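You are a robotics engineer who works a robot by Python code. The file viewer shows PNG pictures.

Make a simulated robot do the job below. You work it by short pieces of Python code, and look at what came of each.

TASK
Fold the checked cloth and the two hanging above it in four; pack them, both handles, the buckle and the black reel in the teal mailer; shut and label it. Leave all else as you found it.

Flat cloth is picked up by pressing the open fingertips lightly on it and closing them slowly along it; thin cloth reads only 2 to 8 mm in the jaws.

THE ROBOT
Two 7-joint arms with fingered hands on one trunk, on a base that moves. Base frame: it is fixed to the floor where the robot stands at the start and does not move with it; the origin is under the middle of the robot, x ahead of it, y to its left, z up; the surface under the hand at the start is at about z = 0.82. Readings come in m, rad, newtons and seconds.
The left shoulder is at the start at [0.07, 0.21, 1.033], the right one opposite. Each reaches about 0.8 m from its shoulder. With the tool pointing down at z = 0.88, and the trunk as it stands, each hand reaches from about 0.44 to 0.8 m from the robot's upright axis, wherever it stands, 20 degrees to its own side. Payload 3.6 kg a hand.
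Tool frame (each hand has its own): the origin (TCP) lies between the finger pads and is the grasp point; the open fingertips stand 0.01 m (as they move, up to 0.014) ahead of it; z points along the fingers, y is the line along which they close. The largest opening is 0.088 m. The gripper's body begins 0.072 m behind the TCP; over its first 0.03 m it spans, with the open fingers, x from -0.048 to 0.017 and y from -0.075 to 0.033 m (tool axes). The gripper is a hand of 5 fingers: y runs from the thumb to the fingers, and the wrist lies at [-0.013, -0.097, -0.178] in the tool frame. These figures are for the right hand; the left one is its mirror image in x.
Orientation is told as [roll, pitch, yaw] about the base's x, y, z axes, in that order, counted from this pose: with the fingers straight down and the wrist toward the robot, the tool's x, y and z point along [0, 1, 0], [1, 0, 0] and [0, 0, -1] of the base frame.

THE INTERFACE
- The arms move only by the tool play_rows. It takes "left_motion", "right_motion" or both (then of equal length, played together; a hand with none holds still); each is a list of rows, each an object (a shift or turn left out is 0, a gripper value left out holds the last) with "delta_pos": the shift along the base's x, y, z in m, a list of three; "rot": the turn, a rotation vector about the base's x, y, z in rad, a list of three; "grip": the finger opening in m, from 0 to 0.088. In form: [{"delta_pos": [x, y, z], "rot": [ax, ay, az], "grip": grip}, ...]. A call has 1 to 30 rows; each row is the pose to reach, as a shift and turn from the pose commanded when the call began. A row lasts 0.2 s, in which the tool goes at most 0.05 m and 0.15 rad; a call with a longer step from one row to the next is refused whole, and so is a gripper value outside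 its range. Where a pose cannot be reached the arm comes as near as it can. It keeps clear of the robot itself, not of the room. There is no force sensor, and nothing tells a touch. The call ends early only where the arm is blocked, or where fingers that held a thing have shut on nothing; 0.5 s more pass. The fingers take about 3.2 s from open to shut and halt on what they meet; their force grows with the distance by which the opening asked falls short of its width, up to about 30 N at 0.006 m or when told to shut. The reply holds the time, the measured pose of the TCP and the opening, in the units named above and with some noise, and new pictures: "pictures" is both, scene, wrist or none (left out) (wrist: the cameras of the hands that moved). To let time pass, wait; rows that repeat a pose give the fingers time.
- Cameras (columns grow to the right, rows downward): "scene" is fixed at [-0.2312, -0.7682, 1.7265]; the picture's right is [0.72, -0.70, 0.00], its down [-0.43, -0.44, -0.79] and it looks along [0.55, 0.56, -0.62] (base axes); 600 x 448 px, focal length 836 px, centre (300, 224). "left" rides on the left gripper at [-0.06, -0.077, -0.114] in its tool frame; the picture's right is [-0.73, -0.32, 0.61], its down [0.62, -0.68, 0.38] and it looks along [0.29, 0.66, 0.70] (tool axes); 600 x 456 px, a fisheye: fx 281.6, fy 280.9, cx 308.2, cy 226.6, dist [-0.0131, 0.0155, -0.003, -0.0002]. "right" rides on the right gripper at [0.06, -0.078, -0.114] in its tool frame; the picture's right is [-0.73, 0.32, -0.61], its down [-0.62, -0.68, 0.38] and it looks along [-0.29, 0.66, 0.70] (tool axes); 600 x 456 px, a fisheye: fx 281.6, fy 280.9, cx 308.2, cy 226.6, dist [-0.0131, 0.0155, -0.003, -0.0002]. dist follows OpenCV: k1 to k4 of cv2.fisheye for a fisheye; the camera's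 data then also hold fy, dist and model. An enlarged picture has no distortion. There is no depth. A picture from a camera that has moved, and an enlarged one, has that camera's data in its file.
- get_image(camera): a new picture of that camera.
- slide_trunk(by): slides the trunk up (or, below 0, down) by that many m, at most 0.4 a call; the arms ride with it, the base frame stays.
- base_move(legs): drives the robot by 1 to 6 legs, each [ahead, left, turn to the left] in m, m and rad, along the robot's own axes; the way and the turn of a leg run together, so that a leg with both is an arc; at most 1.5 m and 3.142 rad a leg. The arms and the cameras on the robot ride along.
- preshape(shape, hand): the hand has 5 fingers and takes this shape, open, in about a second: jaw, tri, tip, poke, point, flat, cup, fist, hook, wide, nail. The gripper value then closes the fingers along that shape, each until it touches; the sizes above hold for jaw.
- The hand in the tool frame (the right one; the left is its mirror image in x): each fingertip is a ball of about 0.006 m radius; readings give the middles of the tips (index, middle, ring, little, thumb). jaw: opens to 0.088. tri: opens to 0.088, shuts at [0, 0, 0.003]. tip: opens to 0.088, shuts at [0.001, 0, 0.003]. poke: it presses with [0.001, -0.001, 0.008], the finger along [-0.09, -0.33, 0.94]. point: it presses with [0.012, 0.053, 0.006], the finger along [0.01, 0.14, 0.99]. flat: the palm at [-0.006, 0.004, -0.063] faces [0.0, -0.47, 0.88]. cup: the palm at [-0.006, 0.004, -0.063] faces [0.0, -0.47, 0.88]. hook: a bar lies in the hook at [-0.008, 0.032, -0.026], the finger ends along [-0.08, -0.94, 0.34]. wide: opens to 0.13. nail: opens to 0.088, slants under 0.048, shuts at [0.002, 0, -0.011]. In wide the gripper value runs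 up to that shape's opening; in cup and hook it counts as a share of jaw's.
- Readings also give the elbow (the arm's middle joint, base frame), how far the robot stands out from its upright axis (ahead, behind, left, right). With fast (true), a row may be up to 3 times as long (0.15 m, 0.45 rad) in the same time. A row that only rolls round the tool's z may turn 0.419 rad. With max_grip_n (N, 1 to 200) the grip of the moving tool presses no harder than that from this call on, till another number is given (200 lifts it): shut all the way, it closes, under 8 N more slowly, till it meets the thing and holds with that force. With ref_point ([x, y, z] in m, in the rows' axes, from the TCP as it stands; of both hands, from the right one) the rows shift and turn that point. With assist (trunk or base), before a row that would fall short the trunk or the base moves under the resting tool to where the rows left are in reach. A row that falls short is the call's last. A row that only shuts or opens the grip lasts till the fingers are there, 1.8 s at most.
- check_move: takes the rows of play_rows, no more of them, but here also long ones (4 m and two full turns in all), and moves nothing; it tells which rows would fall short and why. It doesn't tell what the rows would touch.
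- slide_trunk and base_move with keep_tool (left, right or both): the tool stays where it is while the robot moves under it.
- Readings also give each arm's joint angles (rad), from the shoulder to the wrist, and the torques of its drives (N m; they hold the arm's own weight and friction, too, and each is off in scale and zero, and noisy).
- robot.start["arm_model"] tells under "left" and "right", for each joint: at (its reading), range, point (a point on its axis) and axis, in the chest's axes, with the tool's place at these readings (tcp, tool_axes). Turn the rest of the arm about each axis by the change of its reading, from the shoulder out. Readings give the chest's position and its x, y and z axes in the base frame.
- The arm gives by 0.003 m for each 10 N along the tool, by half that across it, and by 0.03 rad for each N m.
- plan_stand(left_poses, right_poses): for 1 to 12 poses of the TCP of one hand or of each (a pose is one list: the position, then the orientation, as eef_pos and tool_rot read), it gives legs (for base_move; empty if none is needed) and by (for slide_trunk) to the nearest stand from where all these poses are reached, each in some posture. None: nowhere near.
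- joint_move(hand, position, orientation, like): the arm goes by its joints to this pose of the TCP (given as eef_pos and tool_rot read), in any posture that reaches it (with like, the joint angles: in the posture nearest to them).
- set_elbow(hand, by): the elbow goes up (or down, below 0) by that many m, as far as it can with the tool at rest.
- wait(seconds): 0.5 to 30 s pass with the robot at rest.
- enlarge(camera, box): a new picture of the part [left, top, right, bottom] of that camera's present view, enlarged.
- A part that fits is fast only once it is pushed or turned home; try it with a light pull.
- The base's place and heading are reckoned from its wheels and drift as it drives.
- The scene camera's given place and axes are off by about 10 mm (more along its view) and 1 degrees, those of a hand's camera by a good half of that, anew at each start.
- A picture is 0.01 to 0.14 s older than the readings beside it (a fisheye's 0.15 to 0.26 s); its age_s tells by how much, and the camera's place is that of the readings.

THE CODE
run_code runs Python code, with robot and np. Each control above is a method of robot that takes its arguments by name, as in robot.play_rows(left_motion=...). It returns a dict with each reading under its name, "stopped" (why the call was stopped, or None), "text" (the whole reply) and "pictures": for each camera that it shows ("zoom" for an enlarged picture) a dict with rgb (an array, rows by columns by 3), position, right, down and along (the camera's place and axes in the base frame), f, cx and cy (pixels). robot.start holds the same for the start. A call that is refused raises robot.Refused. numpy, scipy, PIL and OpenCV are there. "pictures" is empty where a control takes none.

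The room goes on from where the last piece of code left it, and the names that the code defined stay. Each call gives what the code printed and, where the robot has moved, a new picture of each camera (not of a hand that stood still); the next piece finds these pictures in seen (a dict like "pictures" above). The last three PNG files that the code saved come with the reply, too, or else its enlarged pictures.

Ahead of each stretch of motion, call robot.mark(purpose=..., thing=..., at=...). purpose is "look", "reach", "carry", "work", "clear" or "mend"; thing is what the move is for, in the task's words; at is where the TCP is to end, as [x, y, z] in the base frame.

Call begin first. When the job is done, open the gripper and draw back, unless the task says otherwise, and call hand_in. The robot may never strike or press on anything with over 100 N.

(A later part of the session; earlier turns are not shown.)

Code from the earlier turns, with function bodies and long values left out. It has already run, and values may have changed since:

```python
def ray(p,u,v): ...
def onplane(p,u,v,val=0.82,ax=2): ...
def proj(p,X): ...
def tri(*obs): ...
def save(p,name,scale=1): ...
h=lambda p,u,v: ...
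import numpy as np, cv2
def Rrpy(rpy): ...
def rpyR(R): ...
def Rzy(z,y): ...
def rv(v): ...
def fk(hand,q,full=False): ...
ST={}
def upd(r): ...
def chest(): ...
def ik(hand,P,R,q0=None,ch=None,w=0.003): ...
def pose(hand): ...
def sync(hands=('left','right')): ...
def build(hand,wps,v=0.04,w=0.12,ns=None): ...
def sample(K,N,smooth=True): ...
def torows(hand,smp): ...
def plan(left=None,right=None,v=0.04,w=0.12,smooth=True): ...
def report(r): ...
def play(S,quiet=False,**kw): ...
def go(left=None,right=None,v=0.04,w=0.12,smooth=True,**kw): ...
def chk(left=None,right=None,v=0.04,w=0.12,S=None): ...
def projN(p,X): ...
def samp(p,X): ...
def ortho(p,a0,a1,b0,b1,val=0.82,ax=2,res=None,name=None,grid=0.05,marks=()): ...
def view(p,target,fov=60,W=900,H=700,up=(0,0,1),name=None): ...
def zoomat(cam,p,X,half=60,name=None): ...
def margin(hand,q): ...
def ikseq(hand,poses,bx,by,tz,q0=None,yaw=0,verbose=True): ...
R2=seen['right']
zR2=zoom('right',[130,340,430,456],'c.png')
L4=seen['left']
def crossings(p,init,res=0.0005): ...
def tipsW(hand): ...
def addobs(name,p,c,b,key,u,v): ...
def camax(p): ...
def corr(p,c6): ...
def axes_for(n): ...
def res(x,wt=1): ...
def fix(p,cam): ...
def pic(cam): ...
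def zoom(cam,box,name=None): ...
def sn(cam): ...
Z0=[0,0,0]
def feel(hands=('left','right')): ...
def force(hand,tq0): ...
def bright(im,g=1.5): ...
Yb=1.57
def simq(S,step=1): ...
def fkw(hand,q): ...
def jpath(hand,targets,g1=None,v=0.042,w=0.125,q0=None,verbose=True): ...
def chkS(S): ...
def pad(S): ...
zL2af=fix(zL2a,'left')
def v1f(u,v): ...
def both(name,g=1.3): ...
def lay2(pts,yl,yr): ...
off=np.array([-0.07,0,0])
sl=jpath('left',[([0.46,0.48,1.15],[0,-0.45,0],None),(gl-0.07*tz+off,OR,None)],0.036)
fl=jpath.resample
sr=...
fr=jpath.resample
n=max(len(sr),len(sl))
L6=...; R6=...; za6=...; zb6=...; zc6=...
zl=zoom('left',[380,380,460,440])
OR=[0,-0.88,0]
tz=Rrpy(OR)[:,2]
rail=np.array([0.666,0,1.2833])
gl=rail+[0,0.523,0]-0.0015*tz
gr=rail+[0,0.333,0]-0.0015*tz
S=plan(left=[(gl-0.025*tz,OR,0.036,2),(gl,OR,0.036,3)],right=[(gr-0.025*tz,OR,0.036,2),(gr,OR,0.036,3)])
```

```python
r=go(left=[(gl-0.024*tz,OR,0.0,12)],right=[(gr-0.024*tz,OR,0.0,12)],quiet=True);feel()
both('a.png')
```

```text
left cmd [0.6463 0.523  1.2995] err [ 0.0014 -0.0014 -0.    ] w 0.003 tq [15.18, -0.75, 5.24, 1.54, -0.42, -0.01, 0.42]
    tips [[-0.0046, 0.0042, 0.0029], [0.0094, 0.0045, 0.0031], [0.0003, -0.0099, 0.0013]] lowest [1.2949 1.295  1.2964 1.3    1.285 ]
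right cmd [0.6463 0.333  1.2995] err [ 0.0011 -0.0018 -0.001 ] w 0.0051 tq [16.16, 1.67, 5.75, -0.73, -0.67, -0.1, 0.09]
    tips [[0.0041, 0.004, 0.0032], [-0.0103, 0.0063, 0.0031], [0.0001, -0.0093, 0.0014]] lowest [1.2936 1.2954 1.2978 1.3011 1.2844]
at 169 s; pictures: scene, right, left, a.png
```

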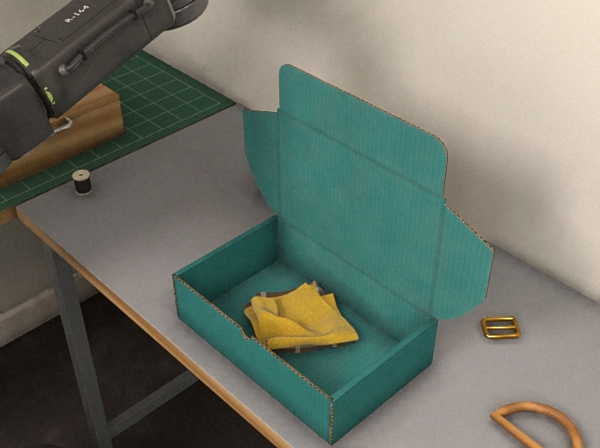

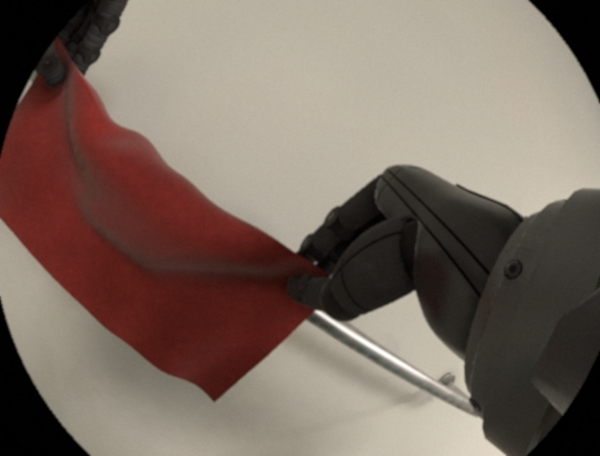

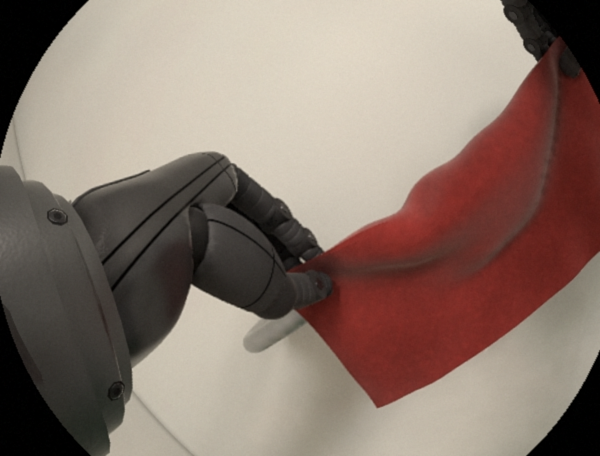

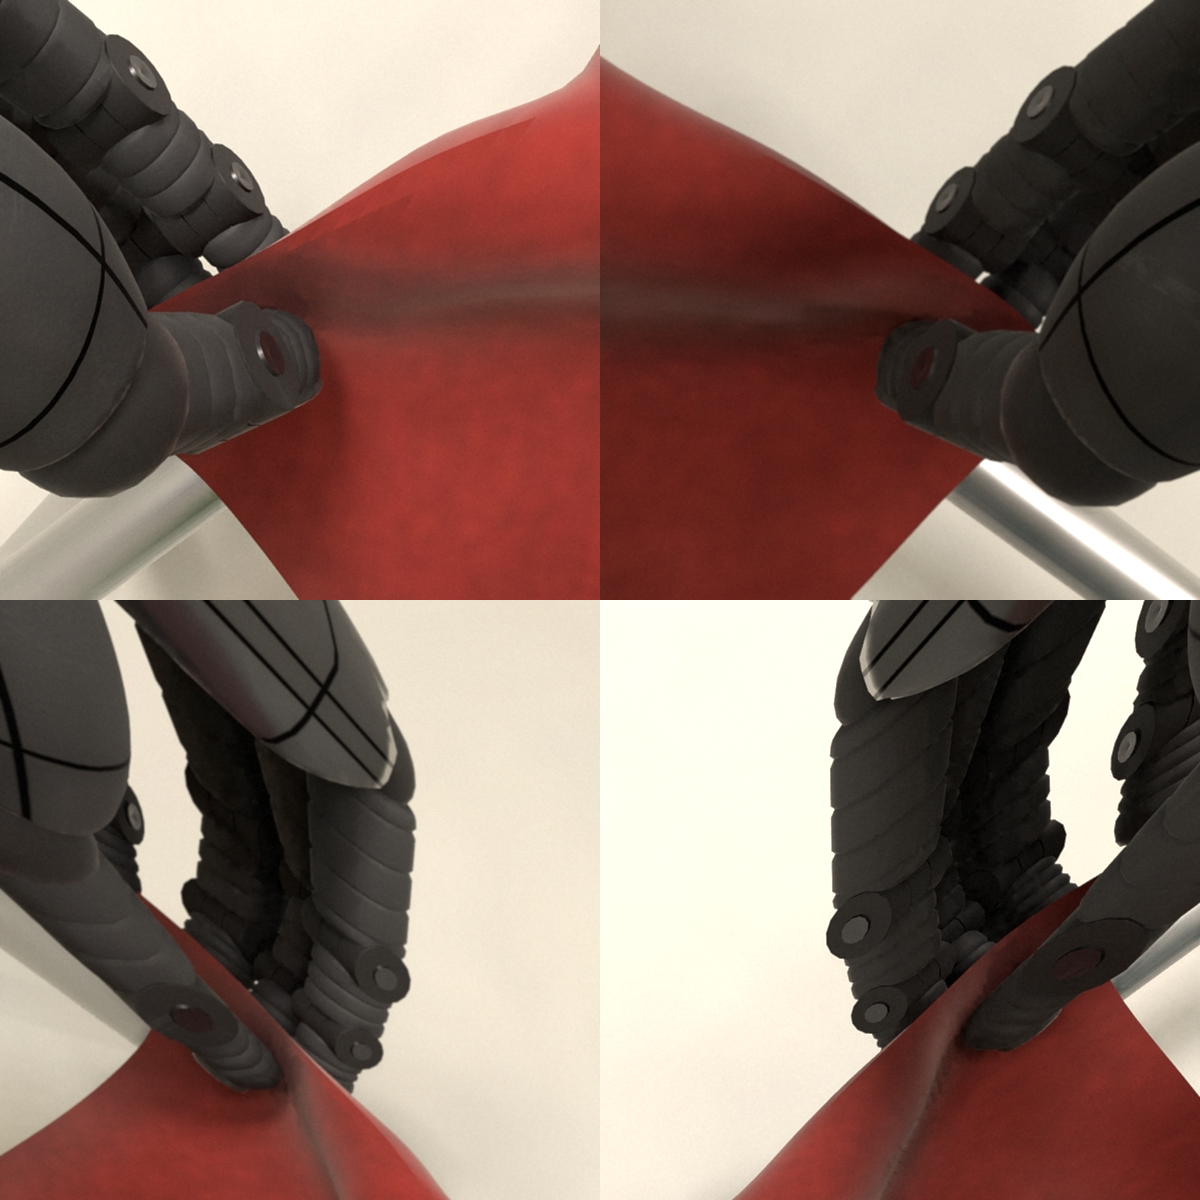

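```python
robot.mark(purpose='carry',thing='the red hanging cloth',at=[0.503,0.362,0.99])
wl=[([0.622,0.525,1.33],OR,0,3),([0.57,0.515,1.365],OR,0,4),([0.535,0.455,1.33],[0,-0.75,0],0,4),([0.512,0.375,1.20],[0,-0.45,0],0,5),([0.503,0.362,0.99],[0,-0.15,0],0,7)]
wr=[([0.622,0.331,1.33],OR,0,3),([0.57,0.318,1.365],OR,0,4),([0.535,0.258,1.33],[0,-0.75,0],0,4),([0.512,0.178,1.20],[0,-0.45,0],0,5),([0.503,0.165,0.99],[0,-0.15,0],0,7)]
pts=[(0.497,0,0.955,-0.15,0,2),(0.467,-0.004,0.922,-0.15,0,3),(0.428,-0.012,0.884,-0.13,0,3),(0.392,-0.018,0.853,-0.1,0,3),(0.372,-0.018,0.843,-0.08,0,2)]
pts2=[(0.343,-0.02,0.843,0.03,0.028,5),(0.336,-0.021,0.853,0.03,0.034,2)]
a,b=lay2(pts+pts2,0.362,0.165)
if chkS(plan(wl+a,wr+b)):
    go(wl,wr,max_grip_n=12)
    save(bright(zoom('scene',[130,80,330,230])['rgb'],1.2),'a.png')
```

```text
43 rows; every row is in reach
t=175.0 stopped=None
 left p=[0.5049 0.3611 0.99  ] rpy=[ 0.004 -0.15   0.   ] w=0.0000 err=[ 0.0019 -0.0009  0.    ] q=[ 1.73  0.69 -2.1   1.98  0.61 -1.07  1.71]
 right p=[0.5051 0.1635 0.9892] rpy=[ 0.002 -0.152  0.002] w=0.0000 err=[ 0.0021 -0.0015 -0.0008] q=[ 1.8   0.44 -2.19  1.9   0.68 -1.07  1.88]
at 175 s; pictures: scene, right, left, a.png
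```

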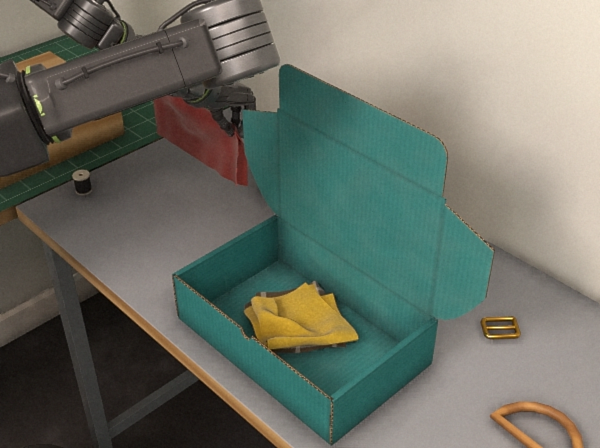

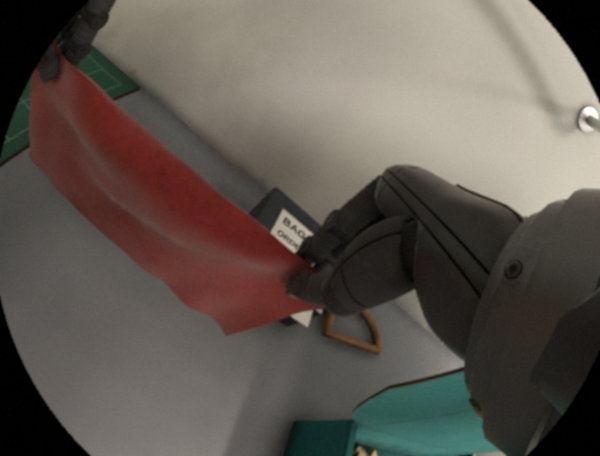

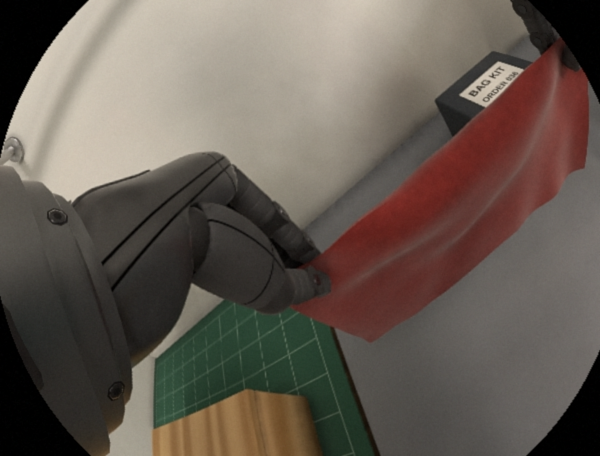

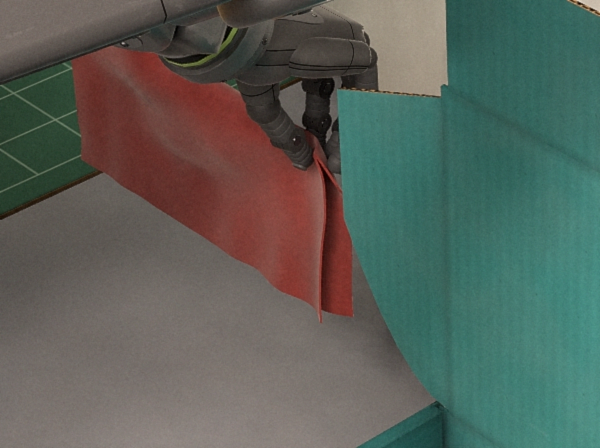

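```python
robot.mark(purpose='work',thing='the red hanging cloth',at=[0.372,0.344,0.843])
a,b=lay2(pts,0.362,0.165);go(a,b,quiet=True)
pm=pic('left')
a,b=lay2(pts2,0.362,0.167)
a+=[([0.345,0.342,0.895],Z0,0.036,2),([0.40,0.41,0.97],Z0,0.036,3)];b+=[([0.345,0.148,0.895],[0,0,0.05],0.04,2),([0.385,0.18,0.93],[0,0,0.4],0.047,3)]
S=plan(a,b)
if chkS(S):
    robot.mark(purpose='clear',thing='the red cloth',at=[0.385,0.18,0.93])
    play(S)
    save(bright(zoom('scene',[70,150,270,300])['rgb'],1.2),'a.png')
    save(bright(np.vstack([ortho(pic(c_),0.30,0.52,0.07,0.44,val=0.824,grid=0.02) for c_ in('left','right')]),1.2),'b.png')
```

```text
12 rows; every row is in reach
t=182.0 stopped=None
 left p=[0.4019 0.4093 0.9697] rpy=[ 0.    -0.002  0.002] w=0.0357 err=[ 0.0019 -0.0007 -0.0003] q=[ 1.72  0.95 -2.14  2.29  0.62 -1.14  1.66]
 right p=[0.3859 0.1782 0.9293] rpy=[-0.002  0.     0.398] w=0.0454 err=[ 0.0009 -0.0018 -0.0007] q=[ 1.67  0.55 -2.21  2.17  0.52 -0.98  1.69]
at 182 s; pictures: scene, right, left, a.png, b.png
```

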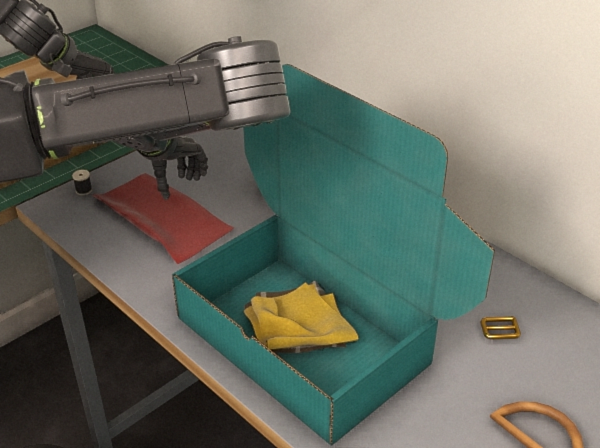

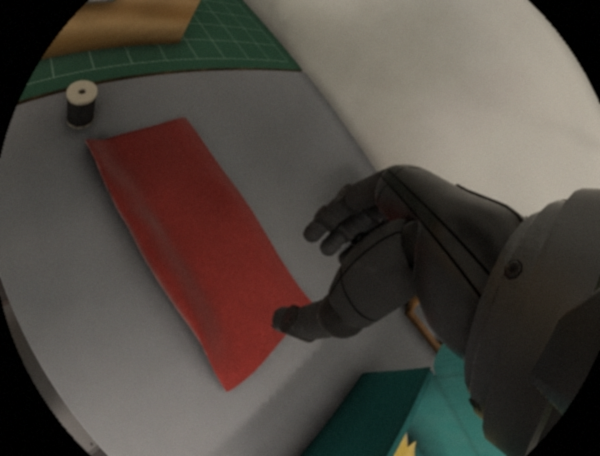

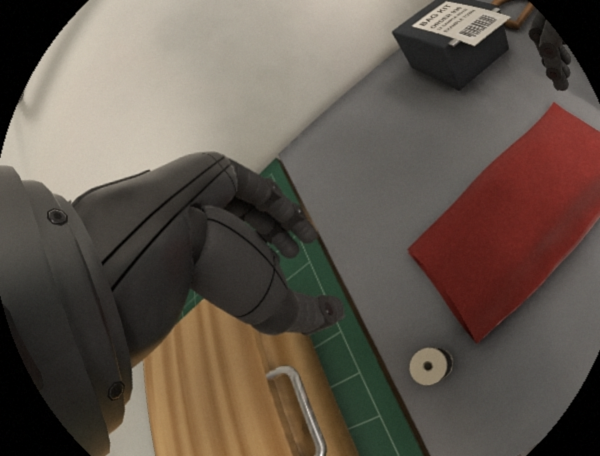

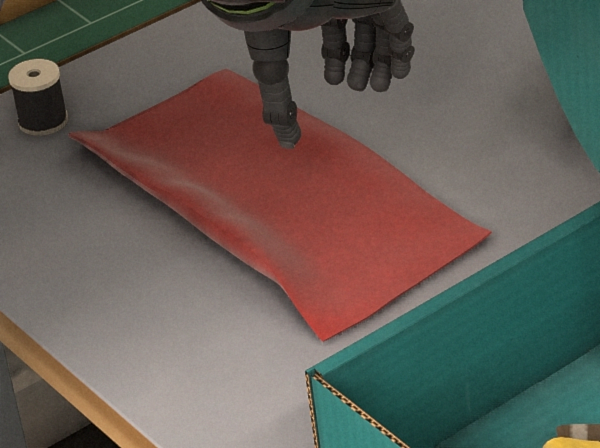

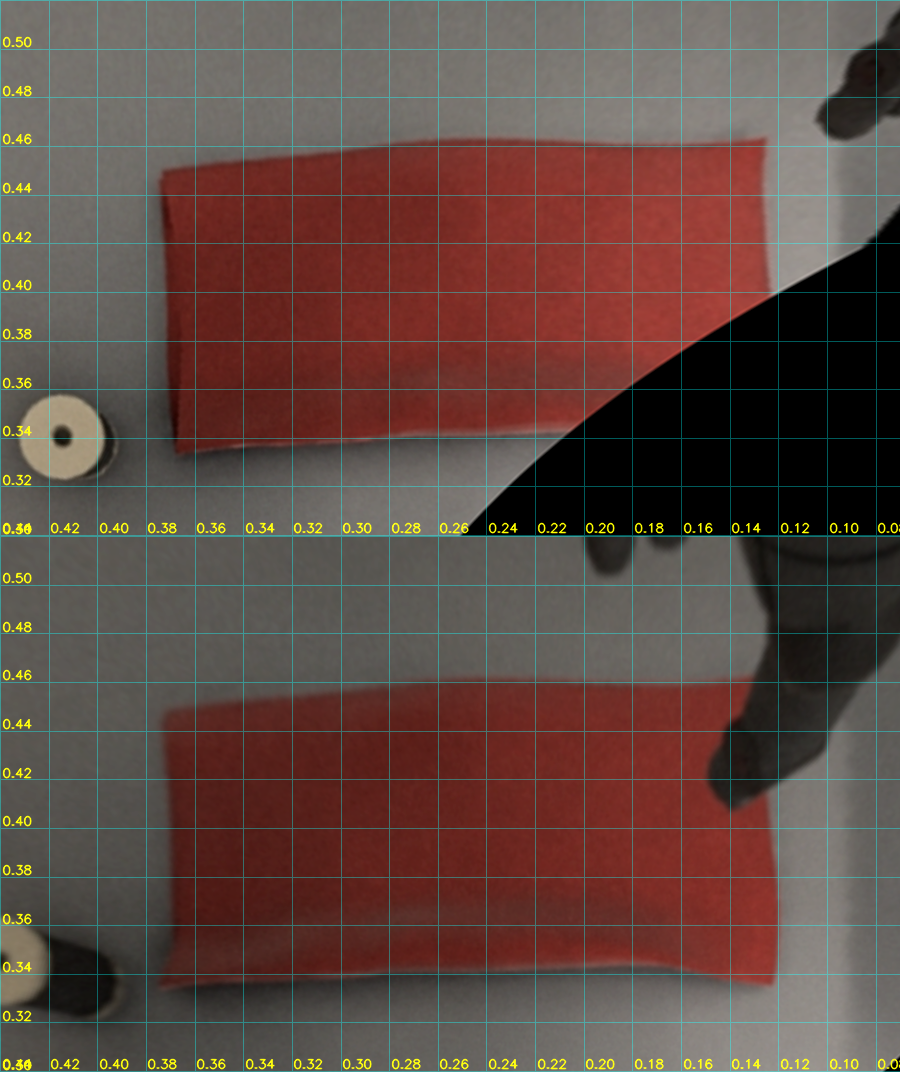

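```python
Y=1.6;O=[0,-0.02,Y];c=np.array([0.395,0.252,0])
wr=[([0.393,0.235,0.905],[0,-0.02,1.1],0.047),(c+[0,0,0.862],O,0.047),(c+[0,0,0.84],O,0.047,2),(c+[0,0,0.8285],O,0.047,2)]
S=plan(right=wr)
if chkS(S):
    robot.mark(purpose='reach',thing='the red cloth',at=list(c+[0,0,0.828]))
    play(S,max_grip_n=200);feel(['right'])
    robot.mark(purpose='work',thing='the red cloth',at=list(c+[0,0,0.975]))
    r=go(right=[(None,None,0.0,10),(None,None,0,2)],quiet=True);feel(['right'])
    save(bright(zoom('scene',[90,160,250,280])['rgb'],1.2),'a.png')
    save(bright(np.vstack([ortho(pic(c_),0.30,0.52,0.07,0.44,val=0.824,grid=0.02) for c_ in('left','right')]),1.2),'b.png')
```

```text
15 rows; every row is in reach
t=185.3 stopped=None
 left p=[0.4007 0.4092 0.9695] rpy=[ 0.    -0.003  0.002] w=0.0357 err=[ 0.0007 -0.0008 -0.0005] q=[ 1.71  0.95 -2.14  2.29  0.61 -1.14  1.67]
 right p=[0.3954 0.2511 0.8306] rpy=[ 0.004 -0.017  1.597] w=0.0460 err=[ 0.0004 -0.0009  0.0021] q=[ 1.61  0.12 -2.55  1.49  0.32  0.22  1.16]
right cmd [0.395  0.252  0.8285] err [ 0.0004 -0.0009  0.0021] w 0.046 tq [11.85, -0.55, 1.58, -0.55, -0.03, -0.15, 0.06]
    tips [[0.0045, 0.0293, 0.0031], [-0.0087, 0.0293, 0.0031], [-0.0012, -0.0302, 0.0024]] lowest [0.822  0.822  0.8249 0.8346 0.8217]
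right cmd [0.395  0.252  0.8285] err [ 0.0019 -0.0007  0.0019] w 0.0074 tq [11.23, -0.26, 2.01, 0.68, -0.16, -0.03, 0.03]
    tips [[0.0054, 0.0145, 0.0041], [-0.0091, 0.0024, -0.0018], [0.008, 0.007, -0.0037]] lowest [0.8207 0.8262 0.8233 0.8345 0.8283]
at 189 s; pictures: scene, right, a.png, b.png
```

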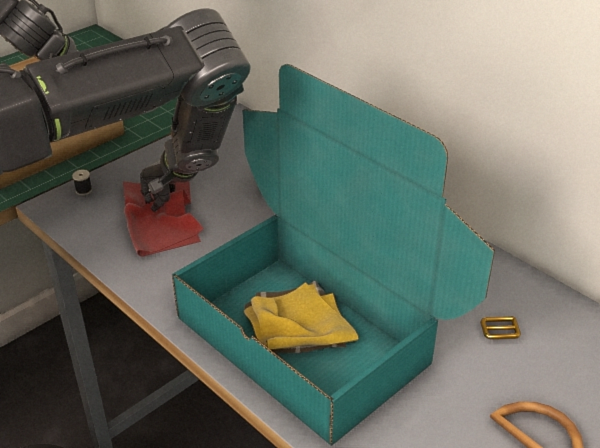

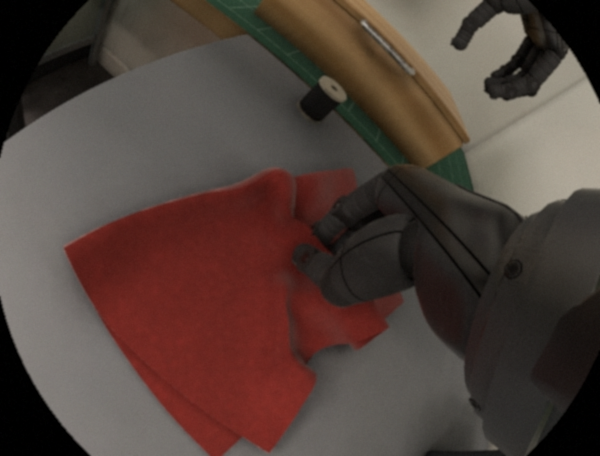

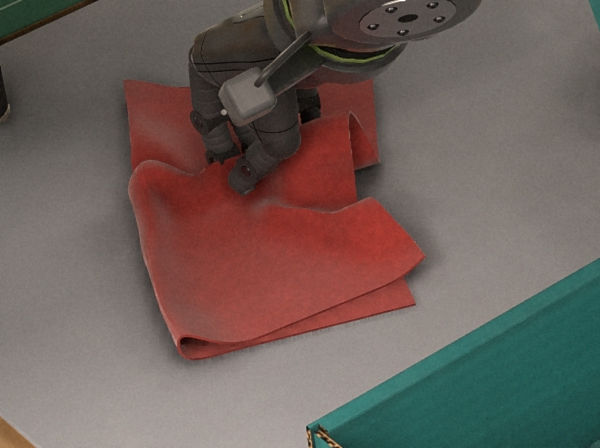

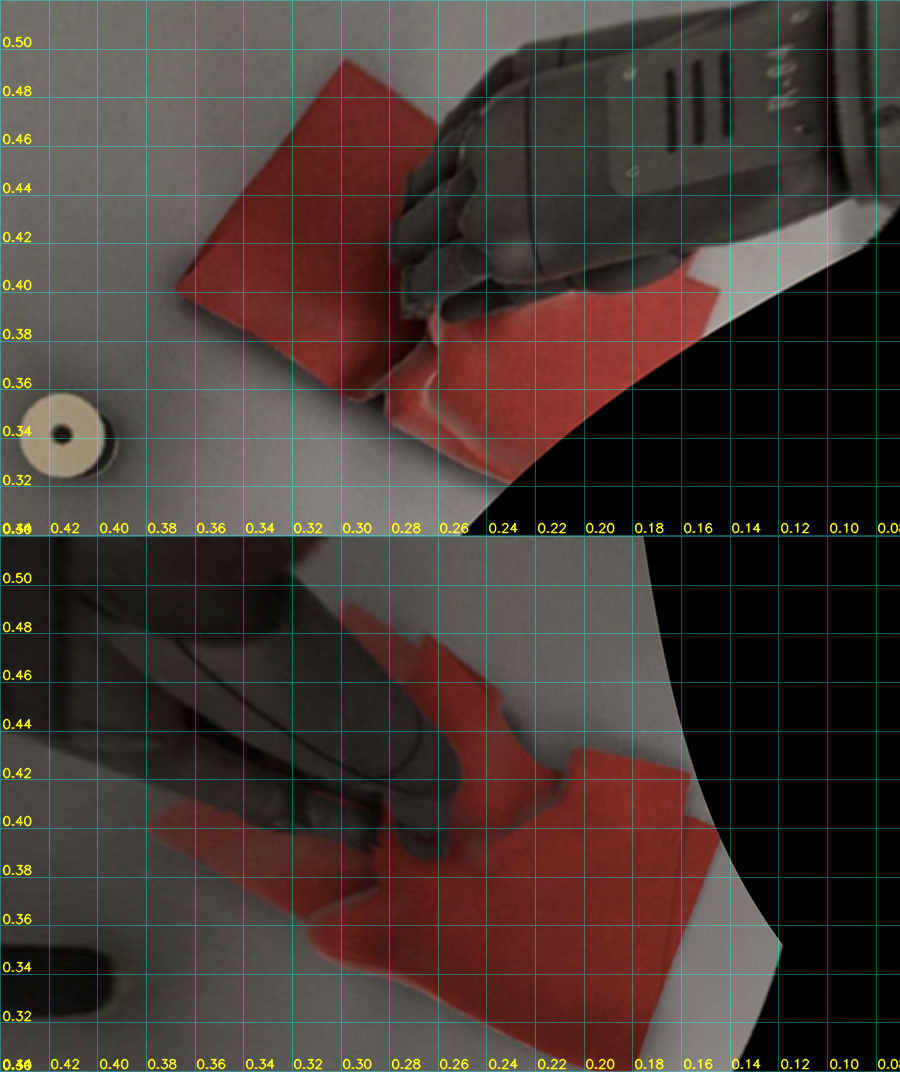

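```python
wr=[(c+[0,0,0.86],[0,0,Y],0,3),([0.378,0.24,0.965],[0,0,Y],0,5),([0.362,0.14,0.972],[0,0,Y],0,4)]
r=go(right=wr,max_grip_n=15);feel(['right'])
save(bright(zoom('scene',[100,130,280,265])['rgb'],1.2),'a.png')
save(bright(zoom('right',[170,150,420,410])['rgb'],1.5),'b.png')
p=pic('left');save(bright(zoom('left',[450,20,600,200])['rgb'],1.3),'c.png')
```

```text
t=192.5 stopped=None
 left p=[0.4015 0.4084 0.9696] rpy=[ 0.    -0.002  0.002] w=0.0357 err=[ 0.0015 -0.0016 -0.0004] q=[ 1.71  0.95 -2.14  2.29  0.61 -1.14  1.67]
 right p=[0.3628 0.1377 0.9703] rpy=[-0.002  0.     1.595] w=0.0055 err=[ 0.0008 -0.0023 -0.0017] q=[ 2.05  0.59 -2.56  2.01 -0.49  0.31  1.85]
right cmd [0.362 0.14  0.972] err [ 0.0008 -0.0023 -0.0017] w 0.0055 tq [13.1, -2.01, 4.61, -0.76, 0.29, -0.1, 0.13]
    tips [[0.0057, 0.0146, 0.0045], [-0.0086, 0.004, -0.0002], [0.0095, 0.0055, -0.0025]] lowest [0.9598 0.9645 0.9636 0.9748 0.9668]
at 194 s; pictures: scene, right, a.png, b.png, c.png
```

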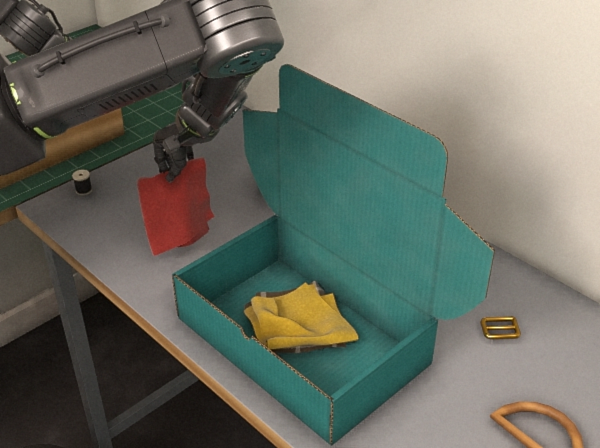

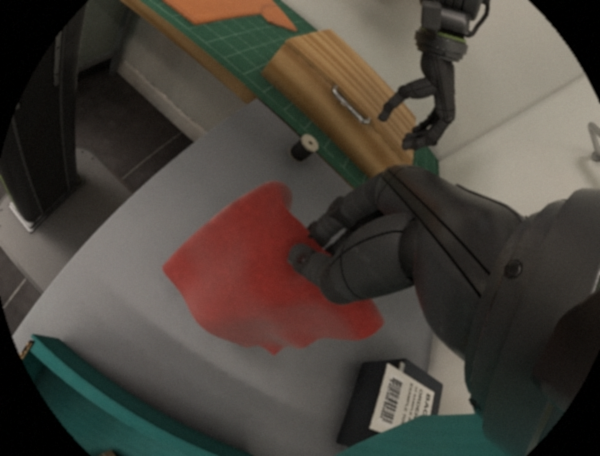

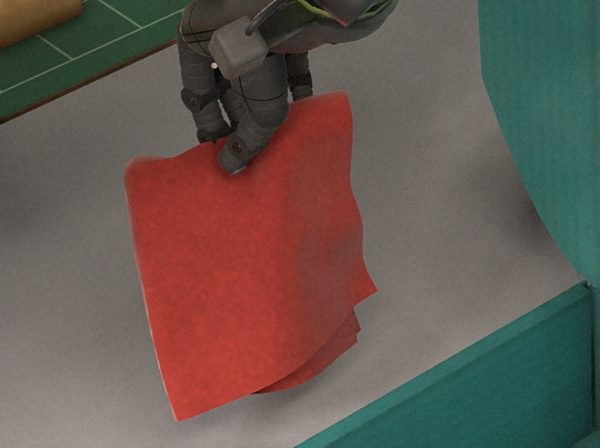

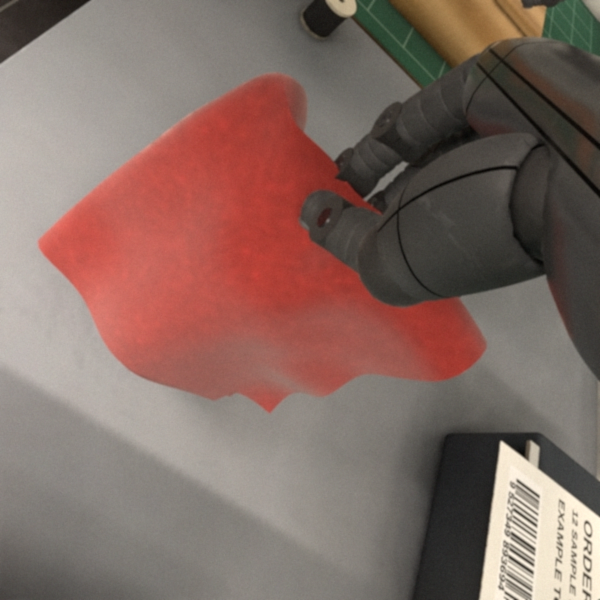

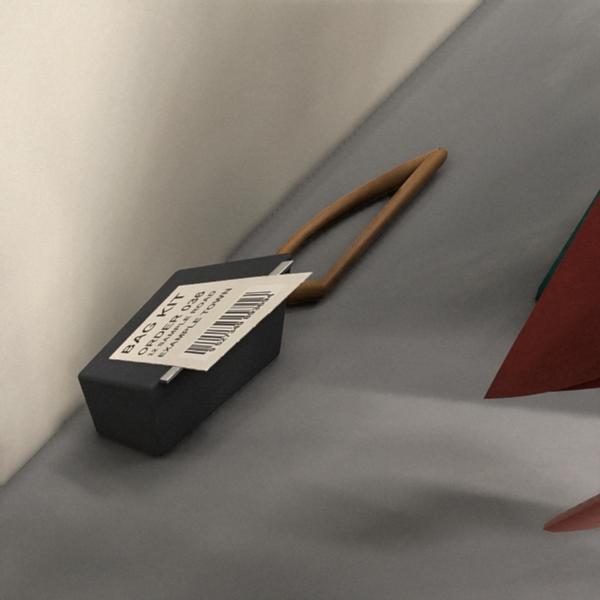

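```python
robot.mark(purpose='carry',thing='the red cloth',at=[0.36,-0.14,0.874])
Yc=1.62
wr=[([0.36,0.095,0.968],[0,-0.03,Yc],0,2),([0.36,0.055,0.953],[0,-0.08,Yc],0,2),([0.36,0.015,0.938],[0,-0.18,Yc],0,3),([0.36,-0.025,0.925],[0,-0.25,Yc],0,3),([0.36,-0.06,0.905],[0,-0.3,Yc],0,3),([0.36,-0.095,0.887],[0,-0.3,Yc],0,3),([0.36,-0.14,0.874],[0,-0.26,Yc],0,4)]
wr2=[([0.36,-0.172,0.872],[0,-0.18,Yc],0.03,5),([0.36,-0.184,0.88],[0,-0.12,Yc],0.036,2)]
if chkS(plan(right=wr+wr2)):
    r=go(right=wr)
    save(bright(zoom('scene',[180,220,360,355])['rgb']),'a.png')
    save(bright(zoom('right',[170,110,420,370])['rgb'],1.8),'b.png')
```

```text
27 rows; every row is in reach
t=198.7 stopped=None
 left p=[0.4015 0.4079 0.9696] rpy=[ 0.    -0.002  0.002] w=0.0357 err=[ 0.0015 -0.0021 -0.0004] q=[ 1.73  0.95 -2.16  2.29  0.62 -1.14  1.67]
 right p=[ 0.361  -0.1424  0.8731] rpy=[ 0.    -0.26   1.623] w=0.0055 err=[ 0.001  -0.0024 -0.0009] q=[ 1.34  1.18 -2.07  1.23 -0.38  1.19  0.96]
at 199 s; pictures: scene, right, a.png, b.png
```

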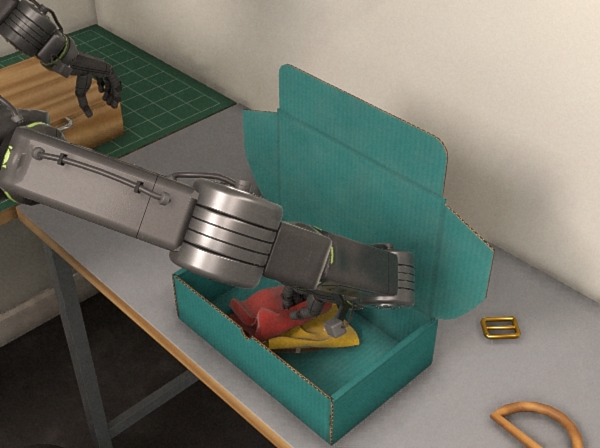

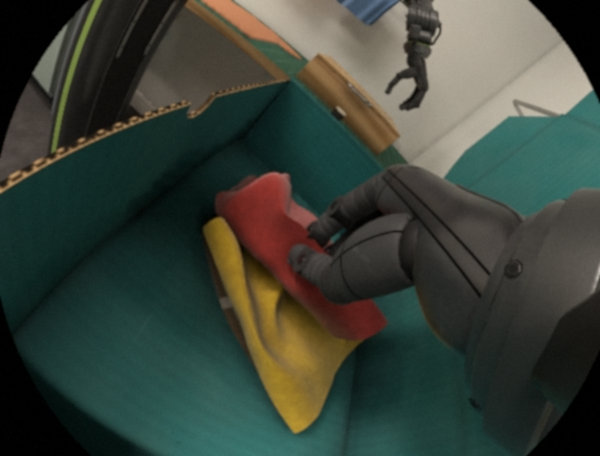

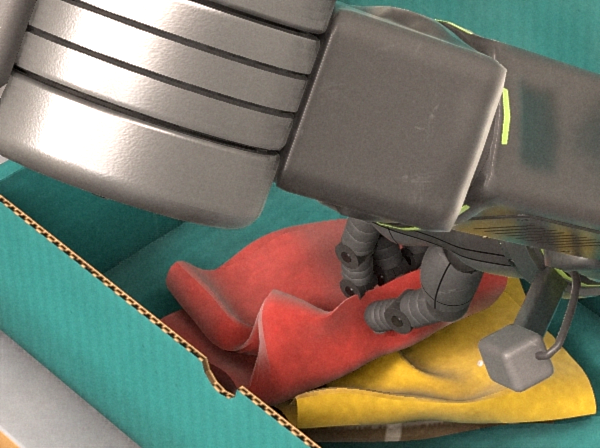

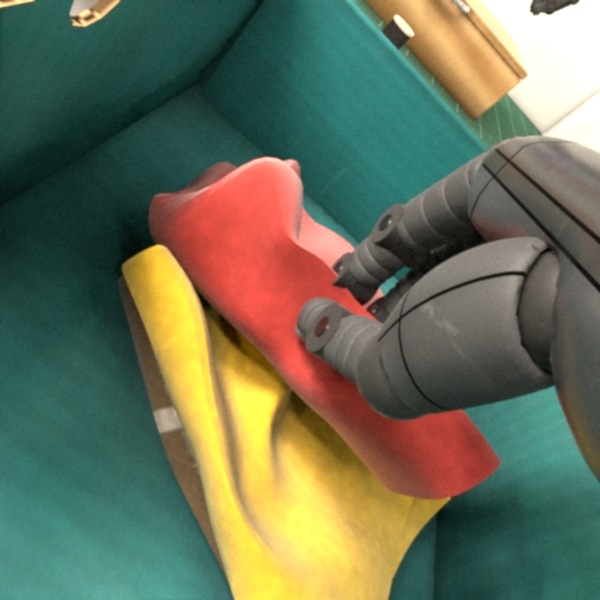

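```python
wr=[([0.366,-0.16,0.872],[0,-0.24,Yc],0,3),([0.368,-0.19,0.869],[0,-0.16,Yc],0.03,6),([0.368,-0.202,0.876],[0,-0.1,Yc],0.036,2)]
wr2=[([0.366,-0.197,0.92],[0,-0.06,Yb],0.036,2),([0.35,-0.10,0.99],[0,0,1.3],0.046,4)]
if chkS(plan(right=wr+wr2)):
    r=go(right=wr,quiet=True)
    robot.mark(purpose='clear',thing='the red cloth',at=[0.35,-0.10,0.99])
    r=go(right=wr2)
    zs1=zoom('scene',[220,255,378,373]);save(bright(zs1['rgb'],1.4),'a.png')
    zr1=zoom('right',[135,205,325,430]);save(bright(zr1['rgb'],1.6),'b.png');save(bright(ortho(zr1,0.25,0.48,-0.24,0.03,val=0.85,grid=0.02),1.6),'c.png')
```

```text
17 rows; every row is in reach
t=203.4 stopped=None
 left p=[0.4016 0.4078 0.9696] rpy=[ 0.    -0.002  0.002] w=0.0357 err=[ 0.0016 -0.0022 -0.0004] q=[ 1.73  0.94 -2.16  2.29  0.61 -1.13  1.68]
 right p=[ 0.3516 -0.1019  0.9894] rpy=[-0.002  0.002  1.298] w=0.0452 err=[ 0.0016 -0.0019 -0.0006] q=[ 1.79  1.5  -2.08  1.91 -1.05  0.94  1.98]
at 203 s; pictures: scene, right, a.png, b.png, c.png
```

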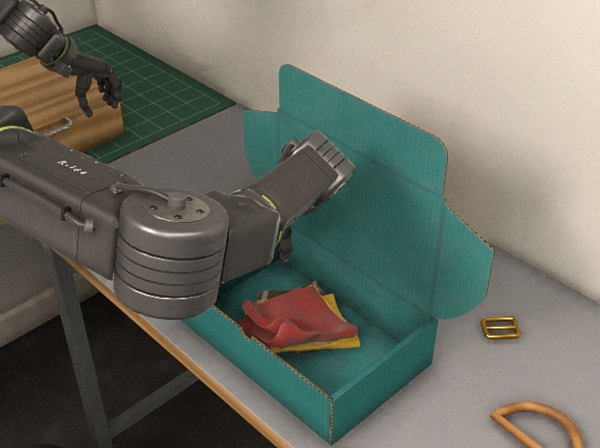

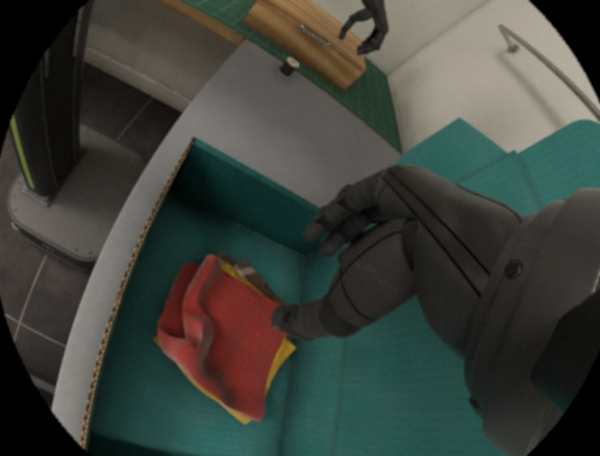

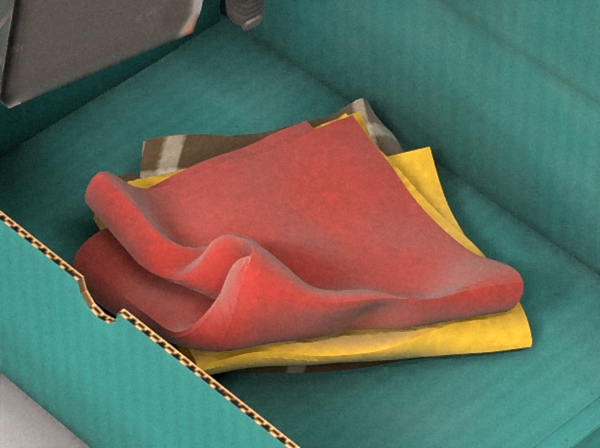

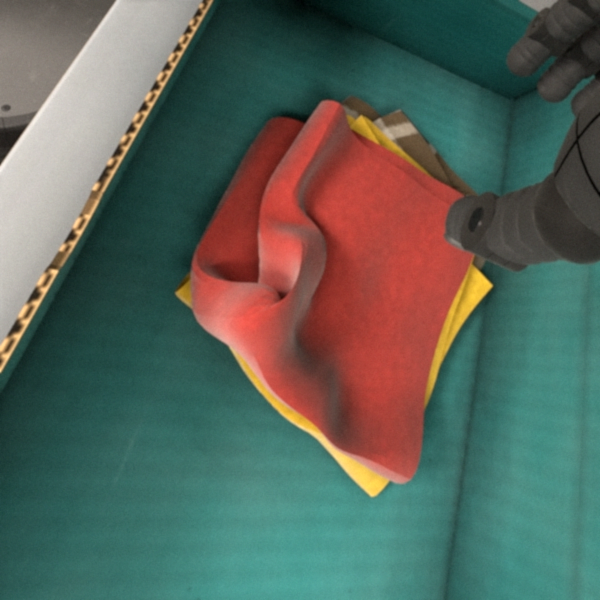

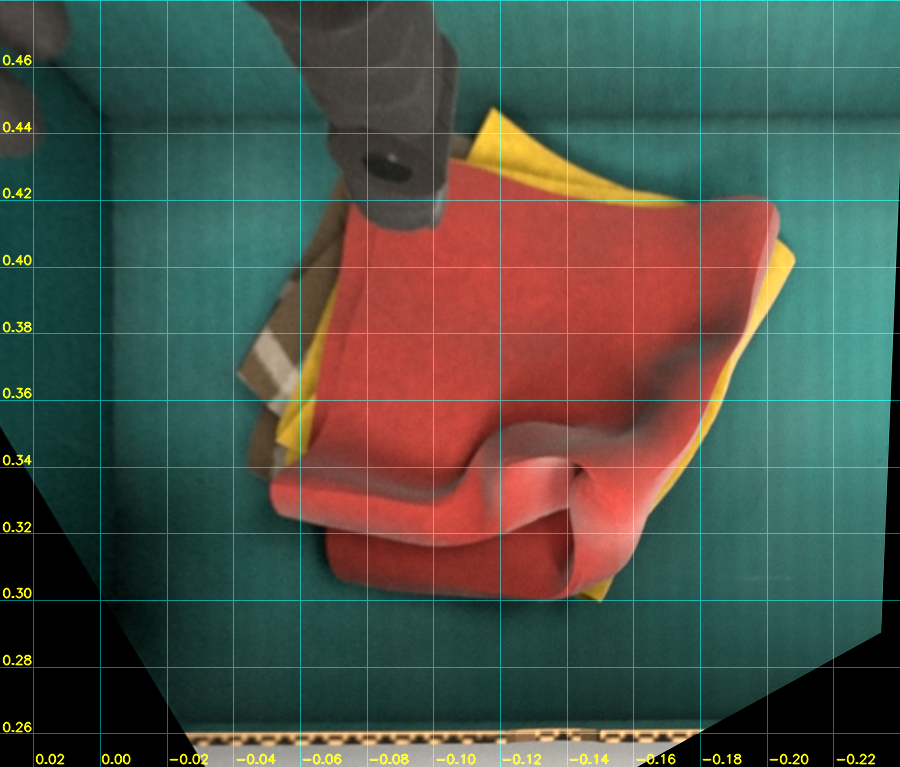

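```python
for n,a,b in [('peak',(249,257),(283,298)),('peak2',(230,238),(305,240)),('roll end',(100,174),(332,101)),('lowL',(92,238),(275,118)),('fold end',(521,280),(405,483))]:
    print(n,tri((zs1,*a),(zr1,*b)))
print(onplane(zs1,355,115,0.838),onplane(zs1,311,121,0.838))
```

```text
peak (array([ 0.3307, -0.1475,  0.8861]), [0.0003, 0.0003])
peak2 (array([ 0.3366, -0.1261,  0.8759]), [0.0032, 0.0032])
roll end (array([ 0.3266, -0.0639,  0.8739]), [0.0023, 0.0023])
lowL (array([ 0.3085, -0.0777,  0.8619]), [0.0035, 0.0035])
fold end (array([ 0.4172, -0.2037,  0.8533]), [0.0026, 0.0026])
[ 0.4508 -0.0812  0.838 ] [ 0.4351 -0.0715  0.838 ]
at 203 s; pictures: none, as the robot has not moved
```

```python
O=[0,0,1.42]
wr=[([0.356,-0.108,0.92],O,0.046,3),([0.342,-0.114,0.886],O,0.046,3),([0.325,-0.121,0.862],O,0.046,3),([0.320,-0.123,0.8475],O,0.046,2)]
S=plan(right=wr+[([0.319,-0.123,0.885],O,0.046,3),([0.345,-0.07,0.99],[0,0,1.25],0.046,4)])
if chkS(S):
    robot.mark(purpose='work',thing='the red cloth',at=[0.32,-0.123,0.8475])
    play({'right':S['right'][:11]});feel(['right'])
    robot.mark(purpose='clear',thing='the red cloth',at=[0.345,-0.07,0.99])
    play({'right':S['right'][11:]})
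    zs1=zoom('scene',[220,255,378,373]);save(bright(zs1['rgb'],1.4),'a.png')
    zr1=zoom('right',[135,225,325,450]);save(bright(ortho(zr1,0.25,0.48,-0.24,0.03,val=0.85,grid=0.02),1.6),'b.png')
```

```text
18 rows; every row is in reach
t=205.9 stopped=None
 left p=[0.4012 0.4082 0.9697] rpy=[ 0.    -0.002  0.002] w=0.0357 err=[ 0.0012 -0.0018 -0.0003] q=[ 1.73  0.94 -2.16  2.29  0.61 -1.13  1.68]
 right p=[ 0.3215 -0.1248  0.8485] rpy=[0.    0.    1.419] w=0.0454 err=[ 0.0015 -0.0018  0.001 ] q=[ 1.39  1.35 -2.13  1.66 -0.78  0.72  1.42]
right cmd [ 0.32   -0.123   0.8475] err [ 0.0015 -0.0018  0.001 ] w 0.0454 tq [5.52, 0.84, 3.7, 0.51, 0.05, 0.11, 0.05]
    tips [[0.0051, 0.0284, 0.0035], [-0.0099, 0.0286, 0.0033], [-0.0002, -0.0304, 0.0038]] lowest [0.839  0.8392 0.8423 0.8523 0.8387]
t=208.0 stopped=None
 left p=[0.4015 0.4078 0.9696] rpy=[ 0.    -0.002  0.002] w=0.0357 err=[ 0.0015 -0.0022 -0.0004] q=[ 1.73  0.94 -2.16  2.29  0.61 -1.13  1.68]
 right p=[ 0.3463 -0.0717  0.9896] rpy=[-0.002  0.004  1.25 ] w=0.0456 err=[ 0.0013 -0.0017 -0.0004] q=[ 1.66  1.5  -1.95  2.02 -1.15  0.87  2.16]
at 208 s; pictures: scene, right, a.png, b.png
```

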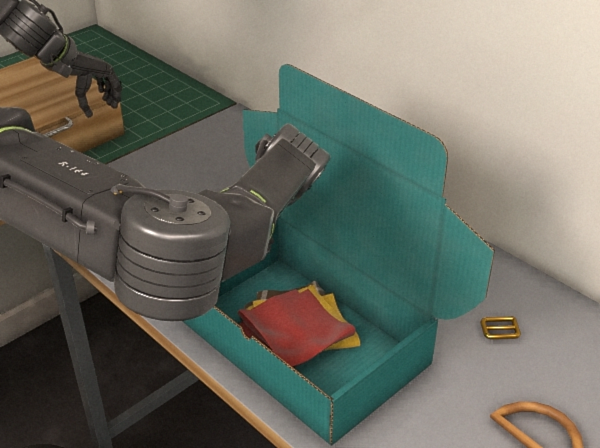

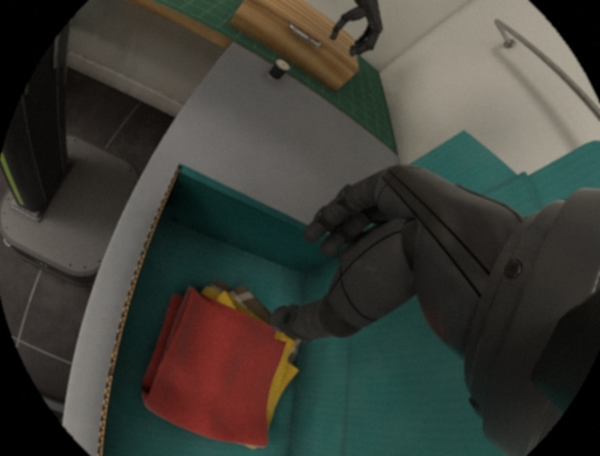

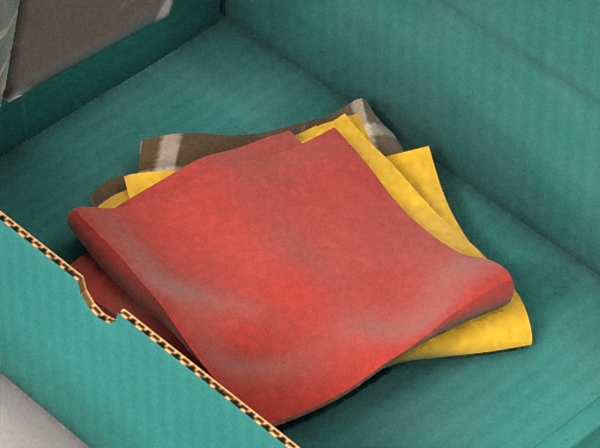

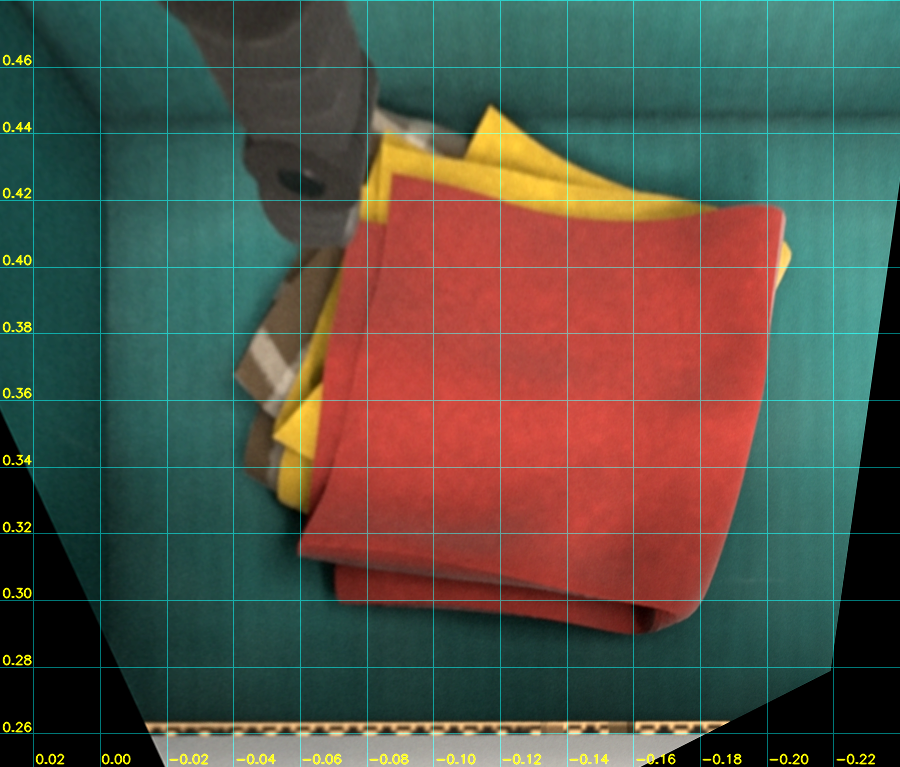

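```python
zR2f=fix(zR2,'right');R2f=fix(R2,'right')
print('side table foot',onplane(zR2f,178,243,0),'main foot',onplane(zR2f,255,232,0))
for z in(0.1,0.15,0.2): print('beam',z,onplane(zR2f,183,266,z),onplane(zR2f,5,590,z))
for z in(0.7,0.75,0.8): print('side table',z,onplane(zR2f,276,256,z),onplane(zR2f,125,598,z))
Sx=pic('scene')
print('left leg foot/beam',[onplane(Sx,u,v,z) for u,v,z in[(105,446,0.1),(108,430,0.2),(195,375,0.2)]],onplane(Sx,55,250,0.79))
zh=zoom('scene',[460,290,600,448]);save(ortho(zh,0.40,0.68,-0.56,-0.28,val=0.827,grid=0.02),'a.png')
save(bright(ortho(fix(L4,'left'),0.52,0.76,-0.15,0.22,val=0.827,grid=0.02),1.3),'b.png')
print(ST['stands out'])
```

```text
side table foot [ 0.1793 -0.3929  0.    ] main foot [ 0.2684 -0.5646  0.    ]
beam 0.1 [ 0.149  -0.4026  0.1   ] [-0.2525 -0.4089  0.1   ]
beam 0.15 [ 0.1507 -0.3875  0.15  ] [-0.2318 -0.3935  0.15  ]
beam 0.2 [ 0.1524 -0.3724  0.2   ] [-0.2111 -0.378   0.2   ]
side table 0.7 [ 0.208  -0.3079  0.7   ] [-0.0007 -0.3048  0.7   ]
side table 0.75 [ 0.2055 -0.2833  0.75  ] [ 0.0196 -0.2805  0.75  ]
side table 0.8 [ 0.2029 -0.2587  0.8   ] [ 0.0399 -0.2563  0.8   ]
left leg foot/beam [array([0.2765, 0.4273, 0.1   ]), array([0.274 , 0.3859, 0.2   ]), array([0.5155, 0.3812, 0.2   ])] [0.2246 0.3273 0.79  ]
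[0.5, 0.27, 0.52, 0.58]
at 208 s; pictures: a.png, b.png
```

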